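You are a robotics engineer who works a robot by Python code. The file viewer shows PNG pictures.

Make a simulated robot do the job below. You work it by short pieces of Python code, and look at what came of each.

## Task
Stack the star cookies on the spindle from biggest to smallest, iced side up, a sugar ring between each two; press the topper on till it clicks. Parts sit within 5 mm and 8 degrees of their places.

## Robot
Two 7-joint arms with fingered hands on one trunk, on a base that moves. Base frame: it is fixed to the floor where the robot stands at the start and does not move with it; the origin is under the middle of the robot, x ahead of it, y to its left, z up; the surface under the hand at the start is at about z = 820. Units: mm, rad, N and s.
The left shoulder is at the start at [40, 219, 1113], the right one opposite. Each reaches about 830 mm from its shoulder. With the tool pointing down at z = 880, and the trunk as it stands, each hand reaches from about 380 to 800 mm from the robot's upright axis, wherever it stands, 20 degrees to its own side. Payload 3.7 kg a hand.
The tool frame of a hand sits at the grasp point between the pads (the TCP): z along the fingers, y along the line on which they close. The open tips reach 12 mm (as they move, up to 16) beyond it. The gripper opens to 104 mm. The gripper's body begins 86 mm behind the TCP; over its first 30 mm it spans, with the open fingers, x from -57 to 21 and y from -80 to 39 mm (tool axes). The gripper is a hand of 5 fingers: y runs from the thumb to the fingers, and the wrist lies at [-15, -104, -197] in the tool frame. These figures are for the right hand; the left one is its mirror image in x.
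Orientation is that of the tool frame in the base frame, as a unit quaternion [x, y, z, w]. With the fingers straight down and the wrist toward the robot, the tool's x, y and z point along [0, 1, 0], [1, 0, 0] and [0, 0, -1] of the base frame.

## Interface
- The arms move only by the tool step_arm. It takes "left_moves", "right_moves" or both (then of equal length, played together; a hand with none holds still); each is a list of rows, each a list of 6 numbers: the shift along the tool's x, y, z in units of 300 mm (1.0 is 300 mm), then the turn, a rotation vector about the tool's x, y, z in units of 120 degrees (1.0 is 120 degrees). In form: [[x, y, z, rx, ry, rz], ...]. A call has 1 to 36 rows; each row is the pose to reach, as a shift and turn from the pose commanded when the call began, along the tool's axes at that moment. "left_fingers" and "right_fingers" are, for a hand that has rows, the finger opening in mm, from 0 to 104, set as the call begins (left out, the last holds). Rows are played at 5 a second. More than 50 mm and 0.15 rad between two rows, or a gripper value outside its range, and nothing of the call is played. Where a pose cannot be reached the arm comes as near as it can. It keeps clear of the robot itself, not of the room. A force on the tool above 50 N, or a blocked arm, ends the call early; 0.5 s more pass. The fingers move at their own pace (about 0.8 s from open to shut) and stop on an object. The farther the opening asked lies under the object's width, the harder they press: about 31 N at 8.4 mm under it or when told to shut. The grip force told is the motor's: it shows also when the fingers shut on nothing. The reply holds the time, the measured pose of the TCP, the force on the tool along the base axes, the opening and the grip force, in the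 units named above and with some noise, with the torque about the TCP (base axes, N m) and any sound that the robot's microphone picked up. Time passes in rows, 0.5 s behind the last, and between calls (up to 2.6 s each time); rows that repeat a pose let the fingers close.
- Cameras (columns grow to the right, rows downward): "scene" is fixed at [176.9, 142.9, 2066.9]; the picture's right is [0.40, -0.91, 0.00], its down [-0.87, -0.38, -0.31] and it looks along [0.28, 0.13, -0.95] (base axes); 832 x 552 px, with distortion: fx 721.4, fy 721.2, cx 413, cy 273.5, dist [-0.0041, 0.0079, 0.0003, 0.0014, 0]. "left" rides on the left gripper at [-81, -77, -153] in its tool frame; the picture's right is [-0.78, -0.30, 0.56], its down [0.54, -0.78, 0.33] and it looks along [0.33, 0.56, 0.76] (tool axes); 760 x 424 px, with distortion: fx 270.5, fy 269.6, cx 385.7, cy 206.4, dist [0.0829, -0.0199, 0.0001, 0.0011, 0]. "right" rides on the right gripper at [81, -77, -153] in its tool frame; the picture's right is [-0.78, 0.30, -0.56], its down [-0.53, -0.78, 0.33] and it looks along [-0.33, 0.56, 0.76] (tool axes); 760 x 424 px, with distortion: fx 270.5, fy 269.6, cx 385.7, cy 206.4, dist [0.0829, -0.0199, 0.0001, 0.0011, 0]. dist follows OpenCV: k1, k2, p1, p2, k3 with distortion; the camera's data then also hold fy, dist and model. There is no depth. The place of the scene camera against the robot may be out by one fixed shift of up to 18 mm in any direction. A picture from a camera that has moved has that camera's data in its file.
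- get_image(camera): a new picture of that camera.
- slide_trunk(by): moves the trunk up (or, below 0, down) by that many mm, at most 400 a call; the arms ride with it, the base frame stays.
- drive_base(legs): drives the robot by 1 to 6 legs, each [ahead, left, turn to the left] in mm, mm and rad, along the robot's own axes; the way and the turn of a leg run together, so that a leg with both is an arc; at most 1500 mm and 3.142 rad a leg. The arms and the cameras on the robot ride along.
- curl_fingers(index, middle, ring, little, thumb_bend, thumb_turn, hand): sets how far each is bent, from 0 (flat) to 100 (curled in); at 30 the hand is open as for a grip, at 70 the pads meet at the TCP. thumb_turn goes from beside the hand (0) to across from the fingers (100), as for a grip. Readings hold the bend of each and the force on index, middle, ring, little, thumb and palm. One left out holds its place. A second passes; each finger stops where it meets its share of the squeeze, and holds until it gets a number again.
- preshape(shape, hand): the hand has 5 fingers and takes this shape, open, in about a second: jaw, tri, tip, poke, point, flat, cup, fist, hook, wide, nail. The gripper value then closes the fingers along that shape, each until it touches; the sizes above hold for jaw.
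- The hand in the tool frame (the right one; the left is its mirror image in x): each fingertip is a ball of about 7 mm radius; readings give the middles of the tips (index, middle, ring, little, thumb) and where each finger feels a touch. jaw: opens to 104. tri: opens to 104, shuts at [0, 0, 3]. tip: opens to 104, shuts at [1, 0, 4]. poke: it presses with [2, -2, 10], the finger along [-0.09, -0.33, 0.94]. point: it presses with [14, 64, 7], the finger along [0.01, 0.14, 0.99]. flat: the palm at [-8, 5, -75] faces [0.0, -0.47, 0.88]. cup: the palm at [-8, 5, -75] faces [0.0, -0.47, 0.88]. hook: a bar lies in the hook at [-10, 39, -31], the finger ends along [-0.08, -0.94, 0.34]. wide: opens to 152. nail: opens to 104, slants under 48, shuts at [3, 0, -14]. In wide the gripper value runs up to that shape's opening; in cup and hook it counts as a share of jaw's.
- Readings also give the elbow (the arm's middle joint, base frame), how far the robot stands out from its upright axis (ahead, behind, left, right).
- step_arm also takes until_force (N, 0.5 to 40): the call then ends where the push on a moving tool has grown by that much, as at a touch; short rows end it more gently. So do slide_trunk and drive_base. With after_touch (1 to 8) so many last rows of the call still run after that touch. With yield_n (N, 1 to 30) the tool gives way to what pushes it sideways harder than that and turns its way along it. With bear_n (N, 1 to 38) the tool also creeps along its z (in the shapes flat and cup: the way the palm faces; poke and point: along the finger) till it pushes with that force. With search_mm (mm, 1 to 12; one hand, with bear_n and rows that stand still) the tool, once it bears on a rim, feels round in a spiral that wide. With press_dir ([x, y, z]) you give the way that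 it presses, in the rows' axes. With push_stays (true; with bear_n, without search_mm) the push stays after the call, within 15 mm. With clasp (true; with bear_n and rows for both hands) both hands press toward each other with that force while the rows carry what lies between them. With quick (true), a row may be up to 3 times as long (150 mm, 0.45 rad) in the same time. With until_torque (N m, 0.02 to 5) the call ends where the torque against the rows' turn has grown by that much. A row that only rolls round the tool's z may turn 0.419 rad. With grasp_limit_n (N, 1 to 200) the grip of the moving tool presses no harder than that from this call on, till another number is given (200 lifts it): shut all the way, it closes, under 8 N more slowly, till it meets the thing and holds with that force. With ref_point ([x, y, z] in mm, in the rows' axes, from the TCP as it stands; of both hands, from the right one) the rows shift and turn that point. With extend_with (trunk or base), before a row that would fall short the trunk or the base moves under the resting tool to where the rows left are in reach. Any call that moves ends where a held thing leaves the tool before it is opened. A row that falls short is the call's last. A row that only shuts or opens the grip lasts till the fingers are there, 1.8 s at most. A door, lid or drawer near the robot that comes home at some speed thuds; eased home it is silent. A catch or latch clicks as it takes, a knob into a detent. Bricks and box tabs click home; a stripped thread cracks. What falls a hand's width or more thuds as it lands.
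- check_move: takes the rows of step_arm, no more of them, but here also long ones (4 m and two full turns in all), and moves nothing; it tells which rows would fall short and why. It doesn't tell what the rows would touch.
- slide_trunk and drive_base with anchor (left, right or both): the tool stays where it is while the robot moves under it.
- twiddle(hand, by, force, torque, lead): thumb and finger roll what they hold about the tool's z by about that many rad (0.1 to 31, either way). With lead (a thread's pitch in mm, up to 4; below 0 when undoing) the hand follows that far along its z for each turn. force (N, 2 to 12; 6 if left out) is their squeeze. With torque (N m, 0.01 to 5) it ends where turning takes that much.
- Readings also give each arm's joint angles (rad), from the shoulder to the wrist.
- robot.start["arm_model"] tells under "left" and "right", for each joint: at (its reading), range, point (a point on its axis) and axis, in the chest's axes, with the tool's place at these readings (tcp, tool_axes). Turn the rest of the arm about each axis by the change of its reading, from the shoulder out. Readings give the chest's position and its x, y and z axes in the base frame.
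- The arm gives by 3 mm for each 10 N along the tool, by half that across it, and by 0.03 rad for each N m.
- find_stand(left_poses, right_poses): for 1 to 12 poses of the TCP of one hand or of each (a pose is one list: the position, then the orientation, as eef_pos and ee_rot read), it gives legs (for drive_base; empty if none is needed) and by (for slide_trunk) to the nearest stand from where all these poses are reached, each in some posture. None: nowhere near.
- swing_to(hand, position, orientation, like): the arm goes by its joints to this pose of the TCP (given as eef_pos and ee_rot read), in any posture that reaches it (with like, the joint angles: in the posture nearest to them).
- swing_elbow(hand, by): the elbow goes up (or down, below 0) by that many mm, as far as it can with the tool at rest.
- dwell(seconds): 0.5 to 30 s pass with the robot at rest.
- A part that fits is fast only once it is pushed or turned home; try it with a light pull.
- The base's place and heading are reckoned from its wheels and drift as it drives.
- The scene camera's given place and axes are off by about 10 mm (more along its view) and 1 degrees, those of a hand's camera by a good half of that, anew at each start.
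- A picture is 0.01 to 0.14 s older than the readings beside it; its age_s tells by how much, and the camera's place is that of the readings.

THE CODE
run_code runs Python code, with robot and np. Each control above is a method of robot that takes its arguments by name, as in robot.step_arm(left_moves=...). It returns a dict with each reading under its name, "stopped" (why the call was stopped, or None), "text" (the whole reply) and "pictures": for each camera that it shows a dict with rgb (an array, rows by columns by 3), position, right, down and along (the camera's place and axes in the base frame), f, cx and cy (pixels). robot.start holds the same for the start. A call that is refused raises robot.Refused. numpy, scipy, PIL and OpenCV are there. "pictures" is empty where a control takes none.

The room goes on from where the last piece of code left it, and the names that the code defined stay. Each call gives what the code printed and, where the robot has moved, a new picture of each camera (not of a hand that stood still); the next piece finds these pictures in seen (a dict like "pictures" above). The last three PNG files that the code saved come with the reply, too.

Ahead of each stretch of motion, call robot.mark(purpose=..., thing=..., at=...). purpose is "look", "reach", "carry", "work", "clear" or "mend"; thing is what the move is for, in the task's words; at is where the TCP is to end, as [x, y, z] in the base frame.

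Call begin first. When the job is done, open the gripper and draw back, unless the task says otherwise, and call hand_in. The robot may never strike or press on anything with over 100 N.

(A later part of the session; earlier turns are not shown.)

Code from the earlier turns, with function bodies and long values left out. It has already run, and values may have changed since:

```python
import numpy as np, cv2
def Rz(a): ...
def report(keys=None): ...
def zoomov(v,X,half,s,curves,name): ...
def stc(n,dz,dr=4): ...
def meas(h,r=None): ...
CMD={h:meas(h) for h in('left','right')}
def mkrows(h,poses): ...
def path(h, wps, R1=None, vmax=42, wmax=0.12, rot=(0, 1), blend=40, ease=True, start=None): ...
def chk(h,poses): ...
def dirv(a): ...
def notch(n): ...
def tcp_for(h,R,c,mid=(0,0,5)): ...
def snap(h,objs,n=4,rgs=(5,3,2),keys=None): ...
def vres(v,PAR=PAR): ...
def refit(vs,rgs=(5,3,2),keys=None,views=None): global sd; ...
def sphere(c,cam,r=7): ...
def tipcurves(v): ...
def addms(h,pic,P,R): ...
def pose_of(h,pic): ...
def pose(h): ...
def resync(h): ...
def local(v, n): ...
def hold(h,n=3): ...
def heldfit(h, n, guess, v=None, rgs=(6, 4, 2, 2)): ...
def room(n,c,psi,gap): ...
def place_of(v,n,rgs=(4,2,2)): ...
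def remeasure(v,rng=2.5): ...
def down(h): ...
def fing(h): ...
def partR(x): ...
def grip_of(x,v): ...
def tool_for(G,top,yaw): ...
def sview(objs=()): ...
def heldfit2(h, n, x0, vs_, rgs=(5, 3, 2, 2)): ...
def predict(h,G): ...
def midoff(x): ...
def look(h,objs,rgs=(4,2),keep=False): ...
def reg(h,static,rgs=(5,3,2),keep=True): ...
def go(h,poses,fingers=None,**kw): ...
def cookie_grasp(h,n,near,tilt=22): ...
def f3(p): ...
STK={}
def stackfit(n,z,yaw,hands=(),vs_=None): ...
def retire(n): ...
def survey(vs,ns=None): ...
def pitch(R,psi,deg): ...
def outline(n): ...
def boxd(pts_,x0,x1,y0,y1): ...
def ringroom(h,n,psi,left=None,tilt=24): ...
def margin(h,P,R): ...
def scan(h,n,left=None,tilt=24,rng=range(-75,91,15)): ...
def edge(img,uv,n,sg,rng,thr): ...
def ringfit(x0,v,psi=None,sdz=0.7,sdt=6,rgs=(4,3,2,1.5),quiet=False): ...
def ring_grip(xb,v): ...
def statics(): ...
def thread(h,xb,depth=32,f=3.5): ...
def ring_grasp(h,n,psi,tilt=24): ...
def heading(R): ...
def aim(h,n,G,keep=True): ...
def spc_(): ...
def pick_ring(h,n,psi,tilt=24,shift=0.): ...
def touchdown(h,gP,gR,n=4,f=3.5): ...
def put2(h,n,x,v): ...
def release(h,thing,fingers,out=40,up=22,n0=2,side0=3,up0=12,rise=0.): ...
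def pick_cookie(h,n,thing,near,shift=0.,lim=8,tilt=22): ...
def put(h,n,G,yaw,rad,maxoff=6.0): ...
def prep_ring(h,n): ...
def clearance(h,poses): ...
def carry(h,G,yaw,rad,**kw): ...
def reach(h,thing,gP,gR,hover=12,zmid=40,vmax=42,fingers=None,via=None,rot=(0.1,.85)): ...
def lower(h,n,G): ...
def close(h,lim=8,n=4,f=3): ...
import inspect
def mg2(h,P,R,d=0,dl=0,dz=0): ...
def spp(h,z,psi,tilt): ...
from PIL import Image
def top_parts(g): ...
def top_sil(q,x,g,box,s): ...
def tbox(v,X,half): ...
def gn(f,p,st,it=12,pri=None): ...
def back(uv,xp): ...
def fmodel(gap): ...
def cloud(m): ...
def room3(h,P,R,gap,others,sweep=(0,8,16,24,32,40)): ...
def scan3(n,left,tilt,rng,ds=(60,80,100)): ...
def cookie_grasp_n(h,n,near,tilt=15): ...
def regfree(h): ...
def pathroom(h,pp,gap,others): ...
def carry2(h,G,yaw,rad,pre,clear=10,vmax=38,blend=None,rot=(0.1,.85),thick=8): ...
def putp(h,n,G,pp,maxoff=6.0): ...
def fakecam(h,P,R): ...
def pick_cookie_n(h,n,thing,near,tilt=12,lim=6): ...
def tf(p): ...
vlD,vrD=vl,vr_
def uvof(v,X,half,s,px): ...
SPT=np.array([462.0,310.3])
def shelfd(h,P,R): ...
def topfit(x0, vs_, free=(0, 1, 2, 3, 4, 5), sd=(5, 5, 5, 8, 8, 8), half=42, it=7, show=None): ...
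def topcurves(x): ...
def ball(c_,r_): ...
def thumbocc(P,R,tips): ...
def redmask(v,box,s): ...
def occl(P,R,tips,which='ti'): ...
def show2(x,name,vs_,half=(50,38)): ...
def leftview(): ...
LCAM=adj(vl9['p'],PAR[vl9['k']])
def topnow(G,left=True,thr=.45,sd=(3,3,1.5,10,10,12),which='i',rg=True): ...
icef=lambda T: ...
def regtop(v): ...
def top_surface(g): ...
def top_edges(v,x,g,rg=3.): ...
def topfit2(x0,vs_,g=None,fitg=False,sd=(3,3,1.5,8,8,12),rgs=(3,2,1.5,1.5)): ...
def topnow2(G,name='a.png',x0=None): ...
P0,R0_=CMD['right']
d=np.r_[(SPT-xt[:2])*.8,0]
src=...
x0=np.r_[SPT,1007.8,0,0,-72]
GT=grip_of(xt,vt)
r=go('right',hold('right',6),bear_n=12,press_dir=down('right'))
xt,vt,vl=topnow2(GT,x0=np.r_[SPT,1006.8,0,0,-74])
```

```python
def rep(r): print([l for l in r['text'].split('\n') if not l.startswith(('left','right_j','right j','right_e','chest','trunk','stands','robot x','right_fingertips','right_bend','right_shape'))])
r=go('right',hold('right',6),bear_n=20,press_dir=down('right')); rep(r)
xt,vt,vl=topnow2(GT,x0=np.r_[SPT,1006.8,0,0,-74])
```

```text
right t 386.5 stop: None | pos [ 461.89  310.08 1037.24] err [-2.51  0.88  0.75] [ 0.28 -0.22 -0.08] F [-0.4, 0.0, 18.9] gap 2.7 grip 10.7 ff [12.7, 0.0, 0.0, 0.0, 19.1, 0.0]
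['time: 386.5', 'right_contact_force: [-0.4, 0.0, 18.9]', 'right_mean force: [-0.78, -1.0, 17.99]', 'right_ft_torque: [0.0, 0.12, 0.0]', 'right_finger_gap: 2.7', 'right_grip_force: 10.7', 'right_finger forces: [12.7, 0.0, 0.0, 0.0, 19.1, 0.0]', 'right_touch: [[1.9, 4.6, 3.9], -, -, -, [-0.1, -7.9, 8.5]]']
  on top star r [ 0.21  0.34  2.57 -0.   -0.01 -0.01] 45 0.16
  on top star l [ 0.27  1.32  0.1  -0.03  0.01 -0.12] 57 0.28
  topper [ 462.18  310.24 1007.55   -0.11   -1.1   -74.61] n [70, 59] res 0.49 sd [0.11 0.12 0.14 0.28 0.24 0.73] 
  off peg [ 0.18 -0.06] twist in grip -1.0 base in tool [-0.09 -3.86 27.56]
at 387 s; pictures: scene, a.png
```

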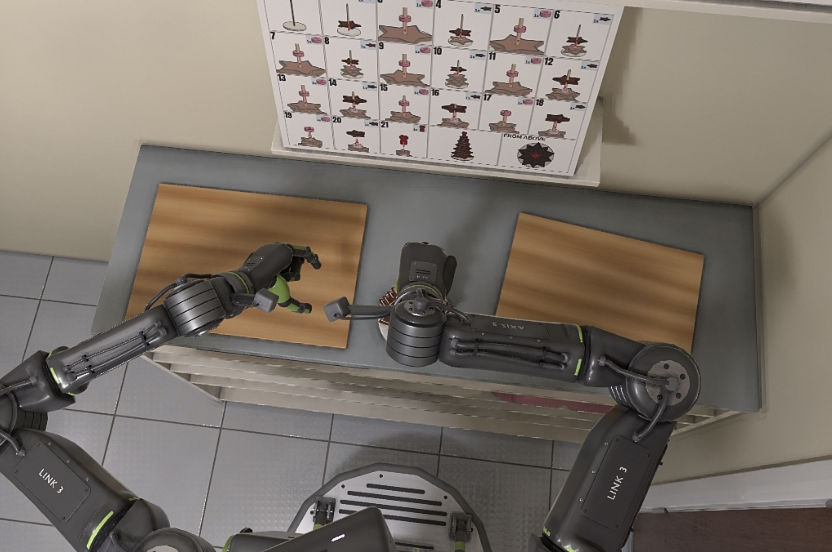

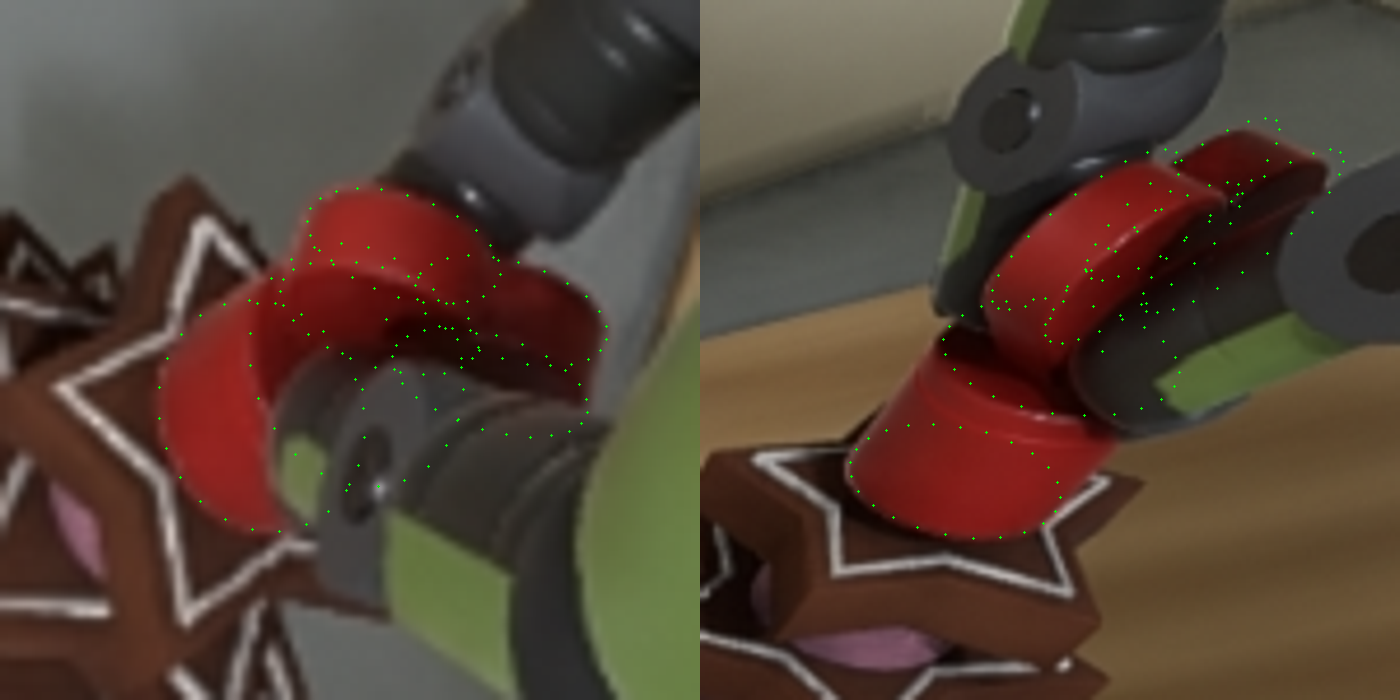

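```python
r=go('right',hold('right',6),bear_n=28,press_dir=down('right')); rep(r)
xt,vt,vl=topnow2(GT,x0=np.r_[SPT,1006.8,0,0,-74])
```

```text
right t 388.0 stop: None | pos [ 462.1   309.65 1036.25] err [-1.44  0.22  0.92] [ 0.34 -0.21 -0.02] F [-1.3, -0.9, 26.3] gap 3.2 grip 9.9 ff [14.7, 0.1, 0.0, 0.0, 23.5, 0.0]
['time: 388.0', 'right_contact_force: [-1.3, -0.9, 26.3]', 'right_mean force: [-1.74, -0.69, 26.39]', 'right_ft_torque: [-0.01, 0.13, -0.04]', 'right_finger_gap: 3.2', 'right_grip_force: 9.9', 'right_finger forces: [14.7, 0.1, 0.0, 0.0, 23.5, 0.0]', 'right_touch: [[1.3, 6.1, 5.4], -, -, -, [0.0, -7.6, 7.6]]']
  on top star r [ 0.05  0.39  1.94 -0.01 -0.01 -0.01] 45 0.14
  on top star l [ 0.56  1.65 -0.49 -0.    0.04 -0.06] 56 0.25
  topper [ 462.34  310.05 1007.31   -0.25   -1.3   -75.11] n [75, 71] res 0.39 sd [0.1  0.11 0.13 0.27 0.21 0.6 ] 
  off peg [ 0.34 -0.25] twist in grip -1.5 base in tool [-0.23 -3.44 27.19]
at 388 s; pictures: scene, a.png
```

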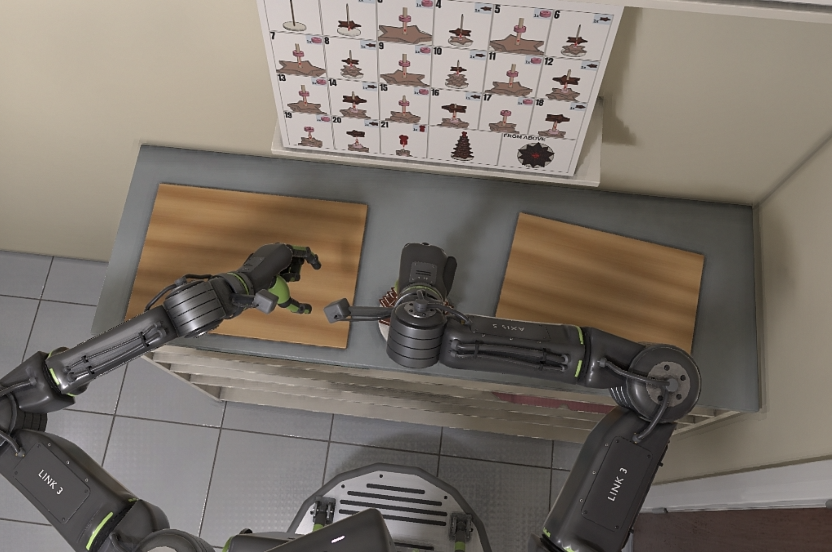

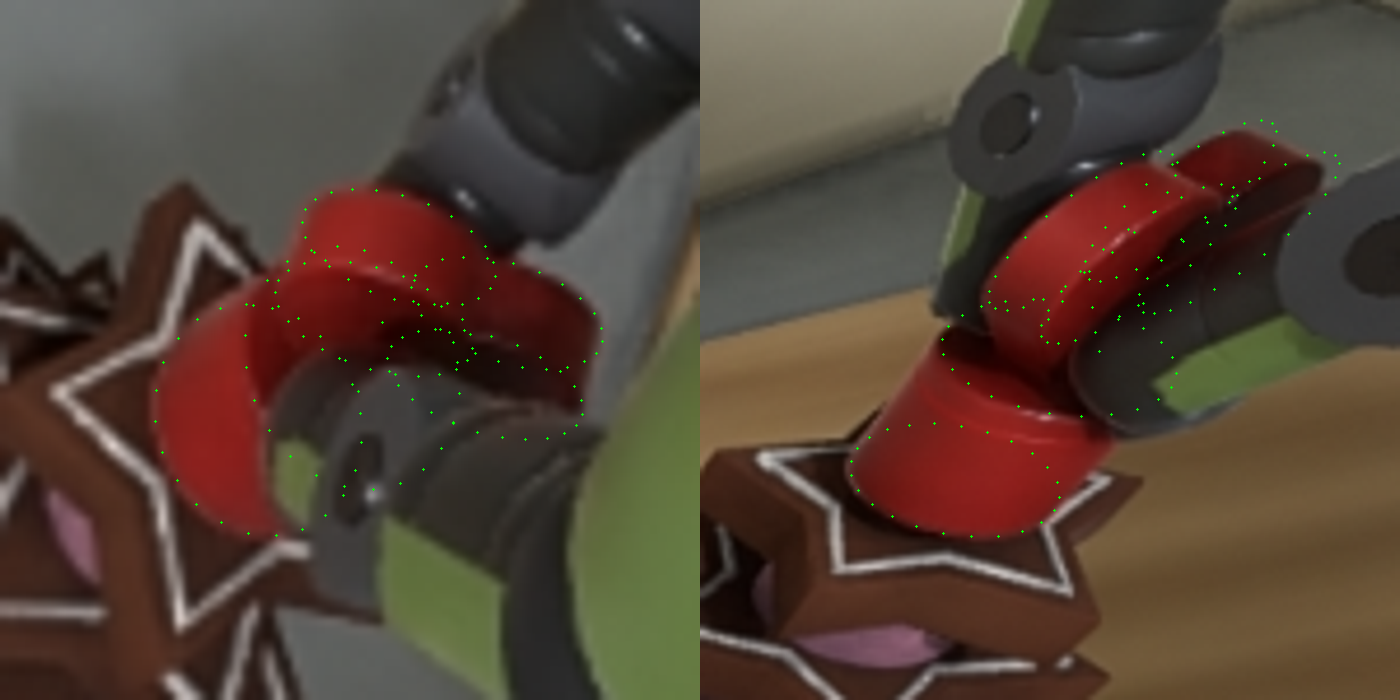

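```python
P0,R0_=CMD['right']; C=np.r_[SPT,P0[2]]; rows=[]
for t in (.3,.6,1,1,1,1,1,1):
    Rr=Rz(4*t); rows.append((C+Rr@(P0-C)+np.array([0.8,0.1,0])*t,Rr@R0_))
r=go('right',rows,bear_n=35,press_dir=down('right')); rep(r); print([k for k in r if not k.startswith(('left','right'))])
xt,vt,vl=topnow2(GT,x0=np.r_[SPT,1006.8,0,0,-73])
```

```text
right t 389.8 stop: None | pos [ 461.17  309.43 1037.38] err [-2.91  0.12  2.69] [ 0.07 -0.26 -0.38] F [-3.2, -2.4, 34.7] gap 3.3 grip 10.0 ff [15.1, 0.0, 0.0, 0.0, 36.2, 0.0]
['time: 389.8', 'right_contact_force: [-3.2, -2.4, 34.7]', 'right_mean force: [-2.82, -2.4, 34.67]', 'right_ft_torque: [-0.03, 0.16, -0.1]', 'right_finger_gap: 3.3', 'right_grip_force: 10.0', 'right_finger forces: [15.1, 0.0, 0.0, 0.0, 36.2, 0.0]', 'right_touch: [[1.5, 6.6, 5.6], -, -, -, [0.3, -7.6, 9.3]]']
['stopped', 'text', 'time', 'trunk travel left (down, up)', 'robot x, y, heading', 'stands out', 'chest position', 'chest axes', 'pictures']
  on top star r [-0.39  0.59  3.56 -0.04 -0.05 -0.01] 45 0.15
  on top star l [ 0.78  2.04 -1.77  0.03  0.01 -0.03] 56 0.24
  topper [ 462.34  310.06 1007.39   -0.07   -1.54  -74.77] n [77, 68] res 0.55 sd [0.11 0.11 0.14 0.3  0.25 0.83] 
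  off peg [ 0.34 -0.24] twist in grip -4.8 base in tool [-0.15 -3.21 26.7 ]
at 390 s; pictures: scene, right, a.png
```

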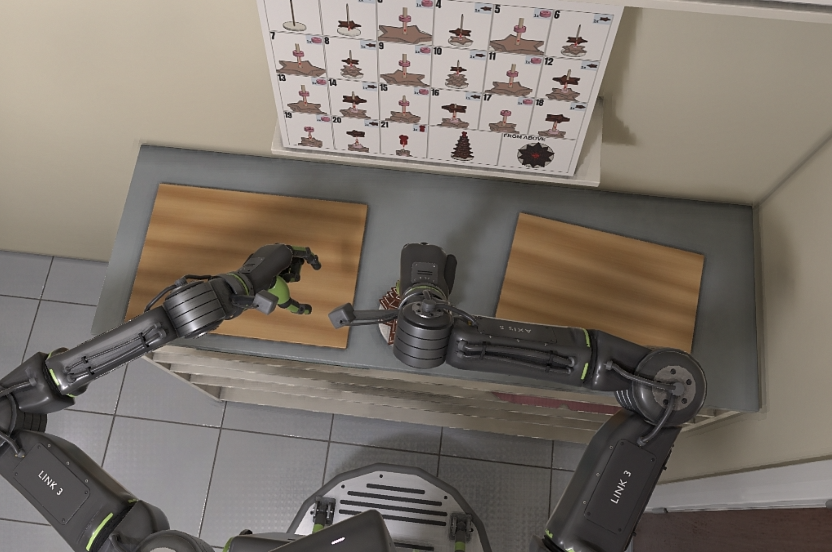

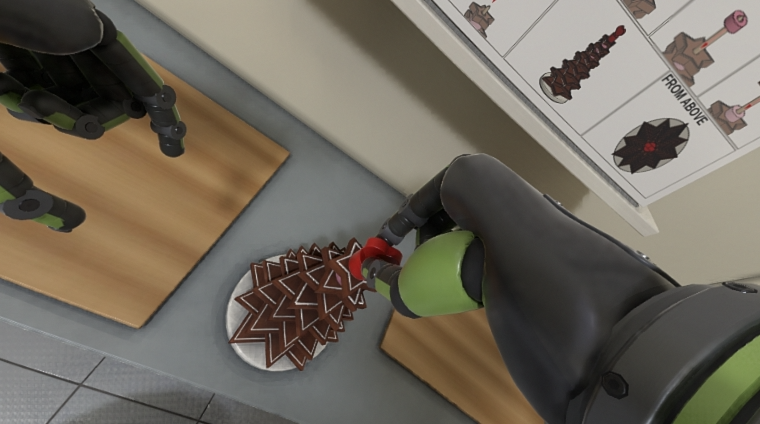

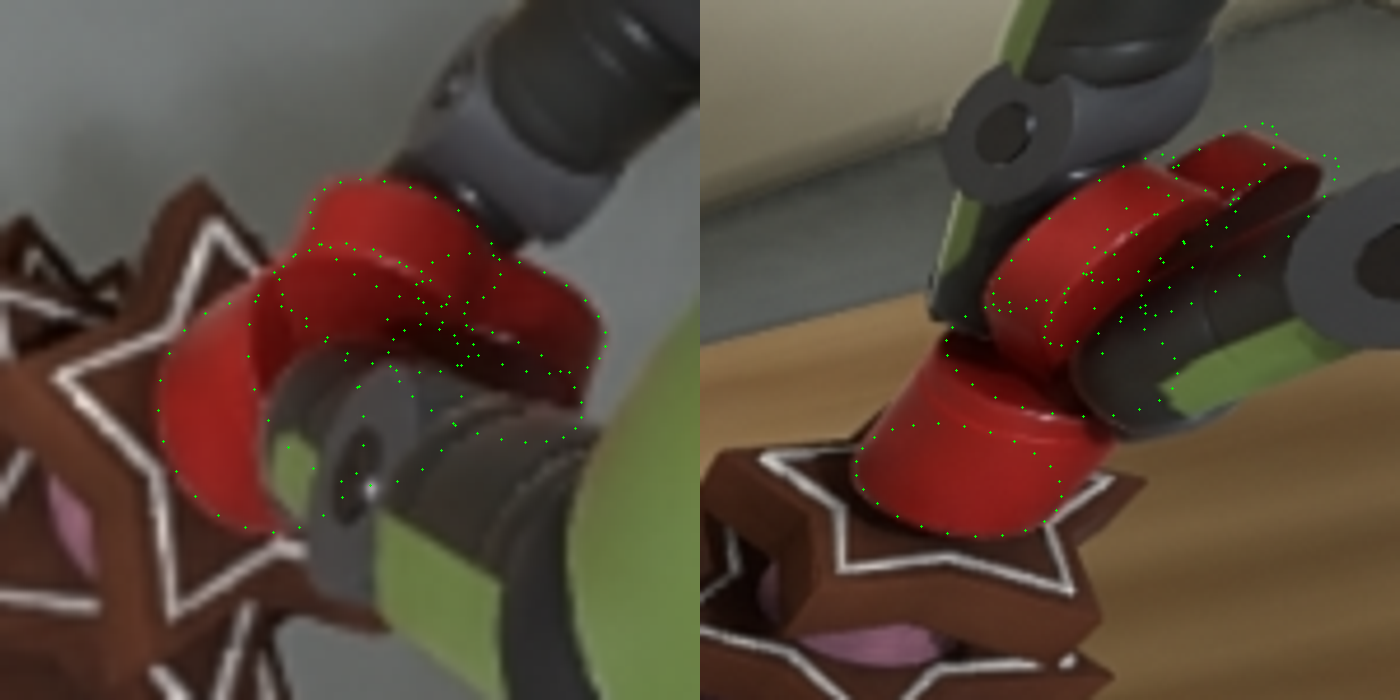

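```python
r=robot.dwell(seconds=0.5); last=r; resync('right'); rep(r); print(CMD['right'][0])
xt,vt,vl=topnow2(GT,x0=np.r_[SPT,1007.3,0,0,-74])
```

```text
['time: 390.3', 'right_contact_force: [-3.2, -3.1, 33.9]', 'right_mean force: [-2.43, -2.3, 34.3]', 'right_ft_torque: [0.01, 0.18, -0.11]', 'right_finger_gap: 3.3', 'right_grip_force: 9.8', 'right_finger forces: [15.1, 0.0, 0.0, 0.0, 36.2, 0.1]', 'right_touch: [[0.8, 6.7, 5.3], -, -, -, [-0.7, -8.2, 9.0]]']
[ 461.16  309.43 1037.37]
  on top star r [-0.4   0.55  3.47 -0.04 -0.03 -0.  ] 46 0.18
  on top star l [ 0.8   1.97 -1.68  0.03  0.02 -0.01] 55 0.26
  topper [ 462.41  310.03 1007.33   -0.19   -1.57  -74.68] n [78, 66] res 0.6 sd [0.12 0.13 0.16 0.35 0.25 0.8 ] 
  off peg [ 0.41 -0.27] twist in grip -4.7 base in tool [-0.24 -3.13 26.85]
at 390 s; pictures: scene, a.png
```

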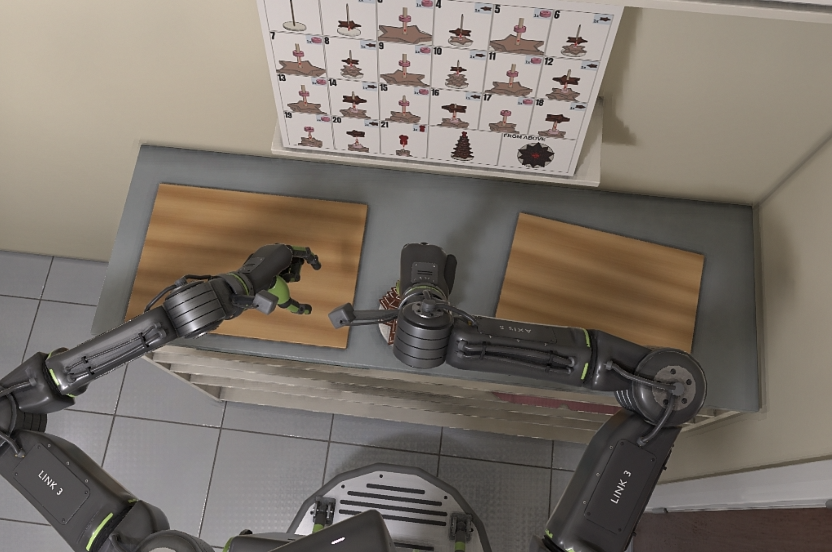

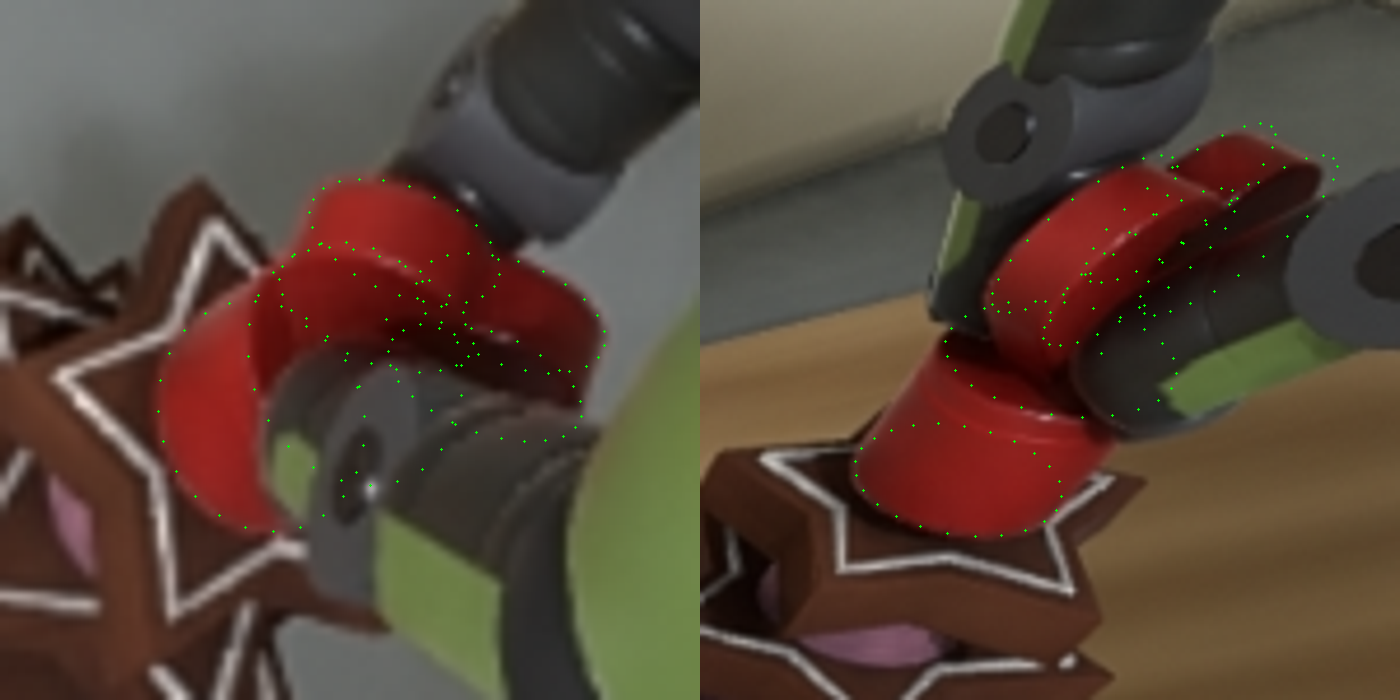

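```python
P0,R0_=CMD['right']
robot.mark(purpose='work',thing='topper',at=f3(P0+[0,0,3]))
r=go('right',[(P0+np.array([-.4,-.2,10])*t,R0_) for t in (.35,.7,1,1,1)]); rep(r)
xt,vt,vl=topnow2(GT,x0=np.r_[SPT,1007.3,0,0,-74])
```

```text
right t 391.4 stop: None | pos [ 462.34  309.64 1036.72] err [-0.22  0.77 -7.62] [-0.49  0.44  0.1 ] F [-2.5, -1.1, 20.8] gap 3.5 grip 10.4 ff [11.4, 0.0, 0.0, 0.0, 25.7, 0.0]
['time: 391.4', 'right_contact_force: [-2.5, -1.1, 20.8]', 'right_mean force: [-3.08, -1.18, 19.82]', 'right_ft_torque: [0.0, 0.14, -0.08]', 'right_finger_gap: 3.5', 'right_grip_force: 10.4', 'right_finger forces: [11.4, 0.0, 0.0, 0.0, 25.7, 0.0]', 'right_touch: [[2.2, 4.8, 4.7], -, -, -, [-0.2, -8.3, 10.0]]']
  on top star r [-0.07  0.41  2.28 -0.02 -0.02 -0.01] 45 0.18
  on top star l [ 0.01  1.33 -0.67  0.03  0.02 -0.03] 55 0.22
  topper [ 462.21  310.11 1007.49   -0.34   -1.29  -75.02] n [76, 67] res 0.47 sd [0.1  0.1  0.13 0.29 0.22 0.68] 
  off peg [ 0.21 -0.19] twist in grip -5.2 base in tool [ 0.09 -3.69 27.13]
at 391 s; pictures: scene, a.png
```

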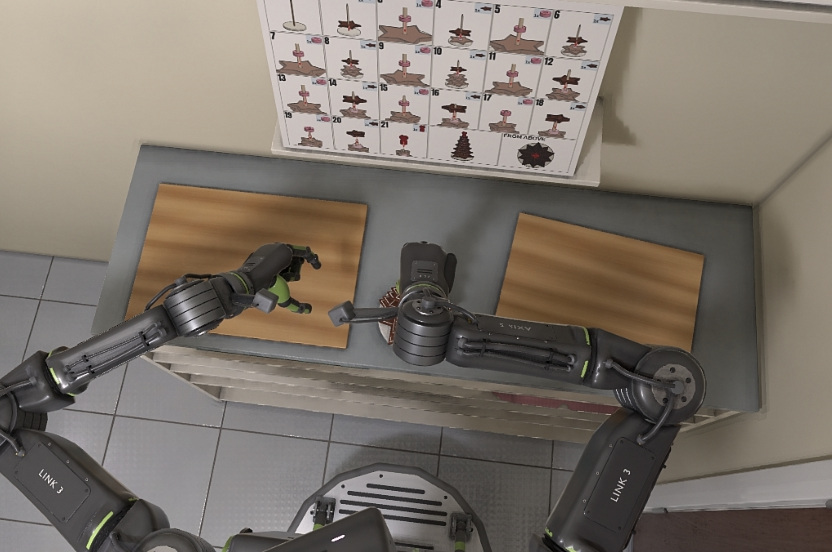

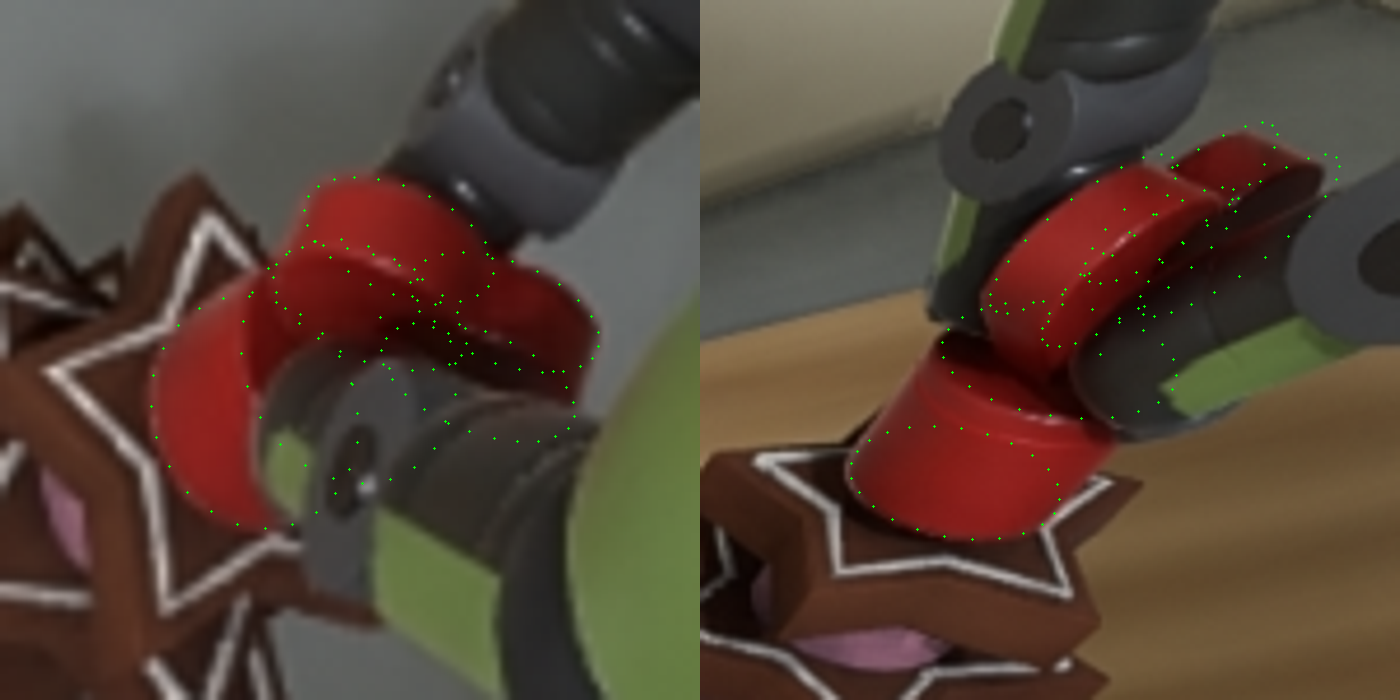

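```python
P0,R0_=CMD['right']
r=go('right',[(P0+np.array([-.6,-.2,11])*t,R0_) for t in (.35,.7,1,1,1)]); rep(r)
xt,vt,vl=topnow2(GT,x0=np.r_[SPT,1007.5,0,0,-74])
```

```text
right t 392.5 stop: None | pos [ 462.36  309.63 1037.84] err [-0.65  0.59 -7.97] [-0.51  0.39  0.16] F [-0.8, 1.9, 0.9] gap 2.6 grip 9.8 ff [10.2, 0.1, 0.1, 0.0, 9.7, 0.0]
['time: 392.5', 'right_contact_force: [-0.8, 1.9, 0.9]', 'right_mean force: [-0.54, 1.1, 2.29]', 'right_ft_torque: [0.0, 0.01, 0.01]', 'right_finger_gap: 2.6', 'right_grip_force: 9.8', 'right_finger forces: [10.2, 0.1, 0.1, 0.0, 9.7, 0.0]', 'right_touch: [[2.4, 3.8, 3.7], -, -, -, [0.9, -3.9, 3.4]]']
  on top star r [ 0.41  0.09  2.96  0.01  0.01 -0.02] 47 0.19
  on top star l [-0.2   0.37  1.15  0.02 -0.03 -0.02] 55 0.3
  topper [ 462.16  310.2  1007.57    0.03   -1.11  -74.6 ] n [75, 74] res 0.54 sd [0.11 0.13 0.13 0.27 0.23 0.79] 
  off peg [ 0.16 -0.1 ] twist in grip -4.9 base in tool [ 0.81 -4.41 28.13]
at 393 s; pictures: scene, a.png
```

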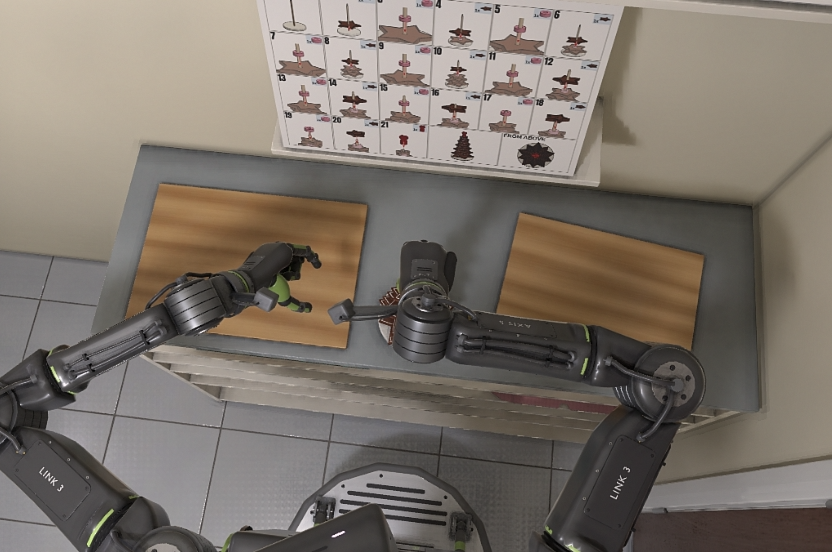

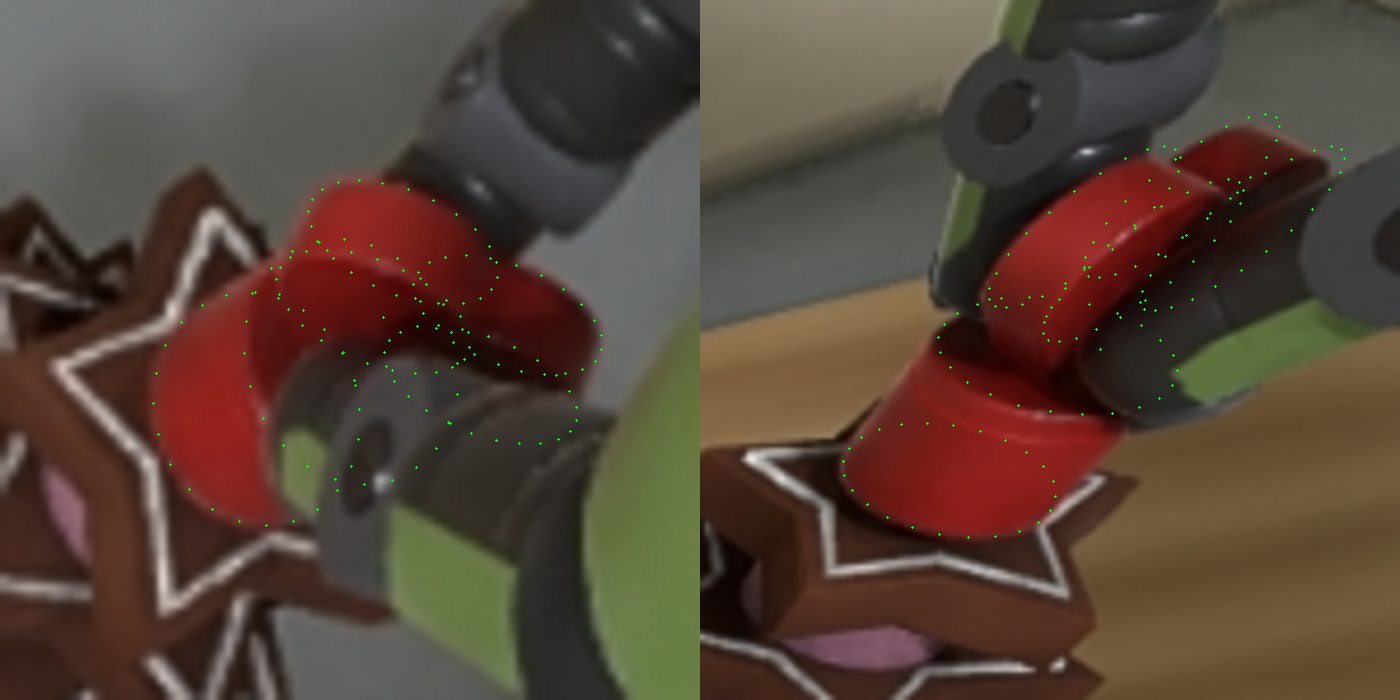

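```python
P0,R0_=CMD['right']
robot.mark(purpose='work',thing='topper',at=f3(P0+[0,0,3]))
r=go('right',[(P0+[0,0,z],R0_) for z in (.8,1.6,2.4,3.2,3.2,3.2,3.2)],until_force=5); rep(r)
xt,vt,vl=topnow2(GT,x0=np.r_[SPT,1008.2,0,0,-74])
```

```text
right t 394.2 stop: None | pos [ 462.27  308.72 1038.71] err [-2.33 -0.37 -0.42] [-0.07  0.01 -0.02] F [-1.7, 1.5, -3.0] gap 0.4 grip 10.0 ff [8.8, 0.0, 0.1, 0.0, 9.2, 0.1]
['time: 394.2', 'right_contact_force: [-1.7, 1.5, -3.0]', 'right_mean force: [-0.57, 0.35, -4.31]', 'right_ft_torque: [-0.01, 0.02, 0.02]', 'right_finger_gap: 0.4', 'right_grip_force: 10.0', 'right_finger forces: [8.8, 0.0, 0.1, 0.0, 9.2, 0.1]', 'right_touch: [[1.9, 3.2, 4.2], -, -, -, [0.5, -5.6, 4.5]]']
  on top star r [ 0.21 -1.18  3.17 -0.02  0.28  1.33] 49 0.25
  on top star l [-2.88 -2.53  1.    0.03  0.07  1.1 ] 55 0.31
  topper [ 462.26  310.23 1007.53    0.67   -1.27  -73.54] n [73, 75] res 0.56 sd [0.1  0.1  0.12 0.27 0.24 0.76] 
  off peg [ 0.26 -0.07] twist in grip -2.7 base in tool [ 0.62 -5.27 29.23]
at 394 s; pictures: scene, a.png
```

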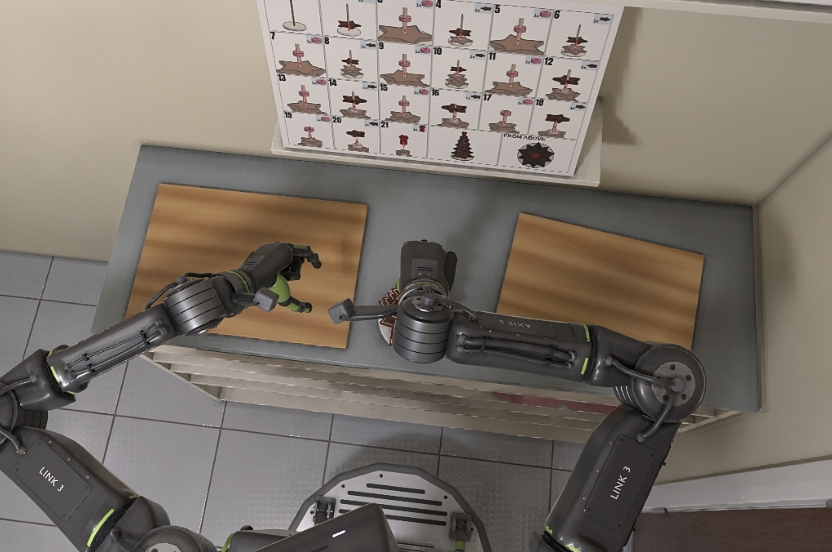

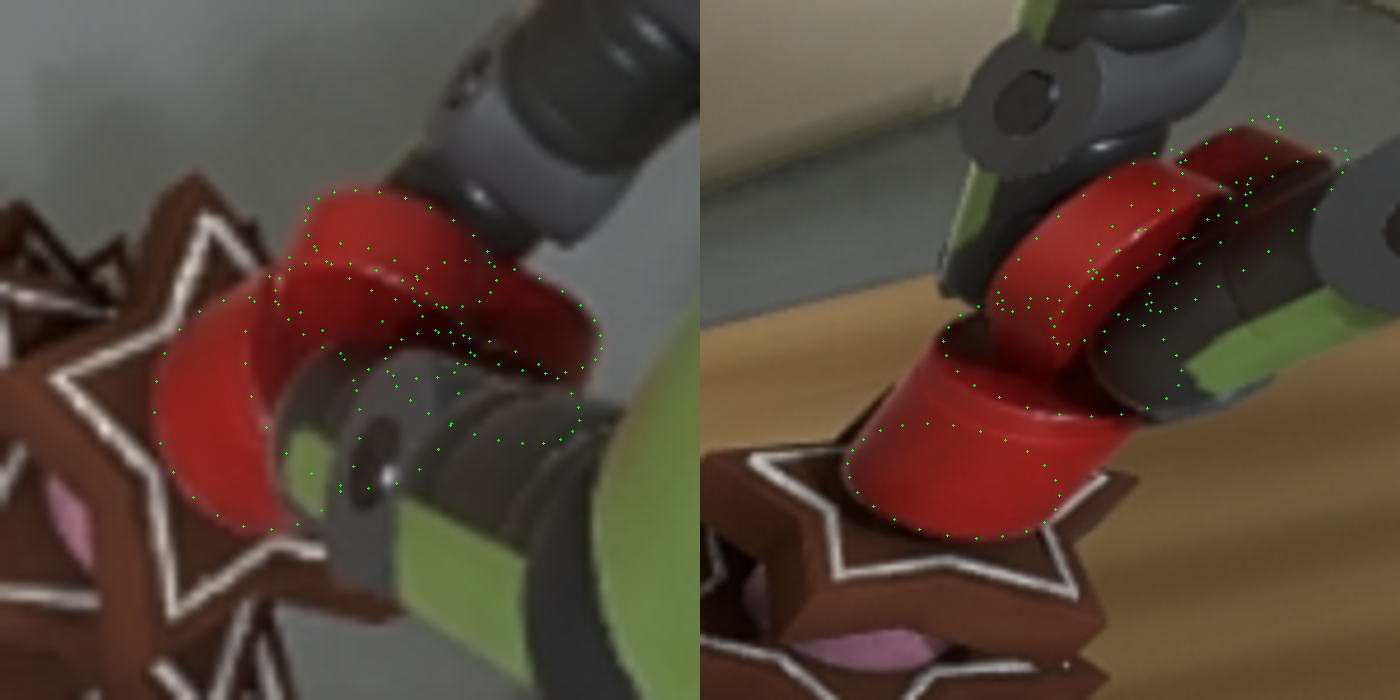

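```python
w=leftview(); vs=sview()
def starpose(n,x0,vs_): return heldfit2(None,n,x0,vs_)
print('was',{n:STK[n].round(1).tolist() for n in ('cD','cC','cB','cH')})
for n in ('cD','cC','cH'): starpose(n,STK[n],[w])
print('same fit, earlier picture'); w0=dict(vlD); w0['k']='nokey'; w0['p']=dict(vlD['p']); 
for a in('position','right','down','along'): w0['p'][a]=LCAM[a]
for n in ('cD','cC','cH'): starpose(n,STK[n],[w0])
a=w['p']['rgb'][90:330,440:680]; b=vlD['p']['rgb'][90:330,440:680]
Image.fromarray(np.hstack([b,a,np.dstack([a[...,1],b[...,1],b[...,1]])])).resize((1440,480),Image.BICUBIC).save('a.png')
```

```text
was {'cD': [463.1, 309.7, 1003.4, -0.2, -0.2, 124.7], 'cC': [462.5, 310.0, 986.6, 0.5, 0.5, 89.7], 'cB': [462.6, 309.2, 967.7, 0.1, 0.0, 54.5], 'cH': [462.4, 311.1, 950.2, 0.0, 0.1, 19.2]}
  held cD ['l'] [ 459.3   312.04 1007.36    1.92    0.86  127.13] n [56, 0] res 0.35 off spindle [-3.    1.59]
  held cC ['l'] [462.31 308.12 986.08   0.12   1.68  89.98] n [44, 4] res 0.25 off spindle [ 0.01 -2.33]
  held cH ['l'] [462.48 308.2  949.19   1.26   1.07  20.15] n [46, 0] res 0.25 off spindle [ 0.18 -2.25]
same fit, earlier picture
  held cD ['l'] [ 463.23  309.28 1004.14    0.1     0.09  124.63] n [69, 10] res 0.33 off spindle [ 0.93 -1.17]
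  held cC ['l'] [463.44 309.09 985.64   1.06   0.21  89.74] n [47, 5] res 0.21 off spindle [ 1.14 -1.36]
  held cH ['l'] [462.84 309.61 949.8    0.38   0.81  18.23] n [43, 0] res 0.33 off spindle [ 0.54 -0.84]
at 394 s; pictures: a.png
```

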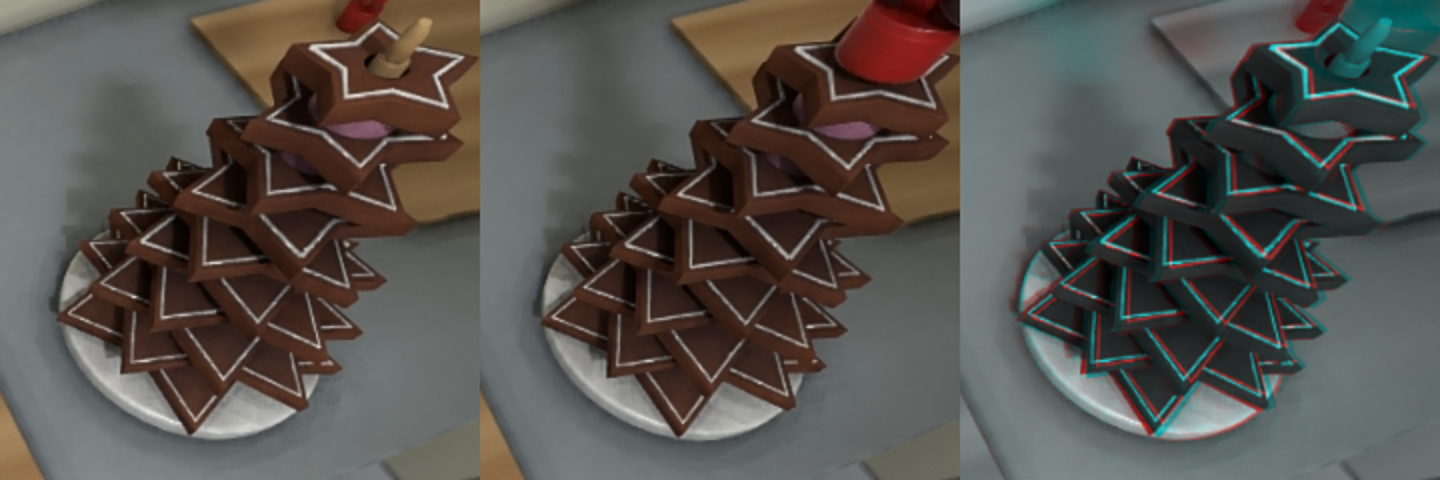

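```python
vprev=w; P0,R0_=CMD['right']
r=go('right',[(P0+[0,0,z],R0_) for z in (.9,1.8,1.8,1.8,1.8)]); rep(r)
xt,vt,vl=topnow2(GT,x0=np.r_[SPT,1008.2,0,0,-74])
w=leftview(); vs=sview()
a=w['p']['rgb'][90:330,440:680]; b=vprev['p']['rgb'][90:330,440:680]
Image.fromarray(np.hstack([b,a,np.dstack([a[...,1],b[...,1],b[...,1]])])).resize((1440,480),Image.BICUBIC).save('b.png')
def shift(a,b,box):
    A,B=[i['p']['rgb'][box[1]:box[3],box[0]:box[2]].mean(2).astype(np.float32) for i in(a,b)]; M=np.eye(2,3,dtype=np.float32)
    cv2.findTransformECC(A,B,M,cv2.MOTION_TRANSLATION); return M[:,2].round(2)
for nm,bx in(('counter edge',(560,330,740,420)),('board corner',(440,330,490,375)),('tree low',(480,230,600,300)),('top star',(575,135,670,175)),('topper',(625,75,690,120))):
    print(nm,shift(vprev,w,bx),shift(vlD,w,bx) if nm!='topper' else '')
```

```text
right t 395.2 stop: None | pos [ 463.41  310.43 1041.88] err [-1.78  1.32  3.  ] [-0.63  0.21  1.12] F [-1.0, 0.0, 0.8] gap 0.0 grip 10.2 ff [9.0, 0.1, 0.0, 0.0, 11.2, 0.0]
['time: 395.2', 'right_contact_force: [-1.0, 0.0, 0.8]', 'right_mean force: [-1.03, -0.06, -0.42]', 'right_ft_torque: [-0.02, 0.02, 0.01]', 'right_finger_gap: 0.0', 'right_grip_force: 10.2', 'right_finger forces: [9.0, 0.1, 0.0, 0.0, 11.2, 0.0]', 'right_touch: [[1.6, 4.0, 4.5], -, -, -, [0.9, -4.9, 5.1]]', 'heard: pop']
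  on top star r [ 0.24 -0.29  1.58 -0.03  0.55  1.24] 55 0.24
  on top star l [-4.05 -2.84  0.55 -0.02  0.13  1.2 ] 54 0.27
  topper [ 462.54  310.23 1011.49   -0.08   -0.1   -70.63] n [77, 84] res 0.54 sd [0.09 0.1  0.11 0.3  0.26 0.73] 
  off peg [ 0.54 -0.07] twist in grip 0.2 base in tool [ 0.13 -5.37 29.68]
counter edge [0.09 0.03] [-0.01  0.05]
board corner [ 0.07 -0.09] [ 0.61 -0.29]
tree low [0.24 0.01] [3.28 0.91]
top star [0.7 0.1] [4.01 0.49]
topper [ 5.5 -8.1]
at 395 s; pictures: scene, right, a.png, b.png
```

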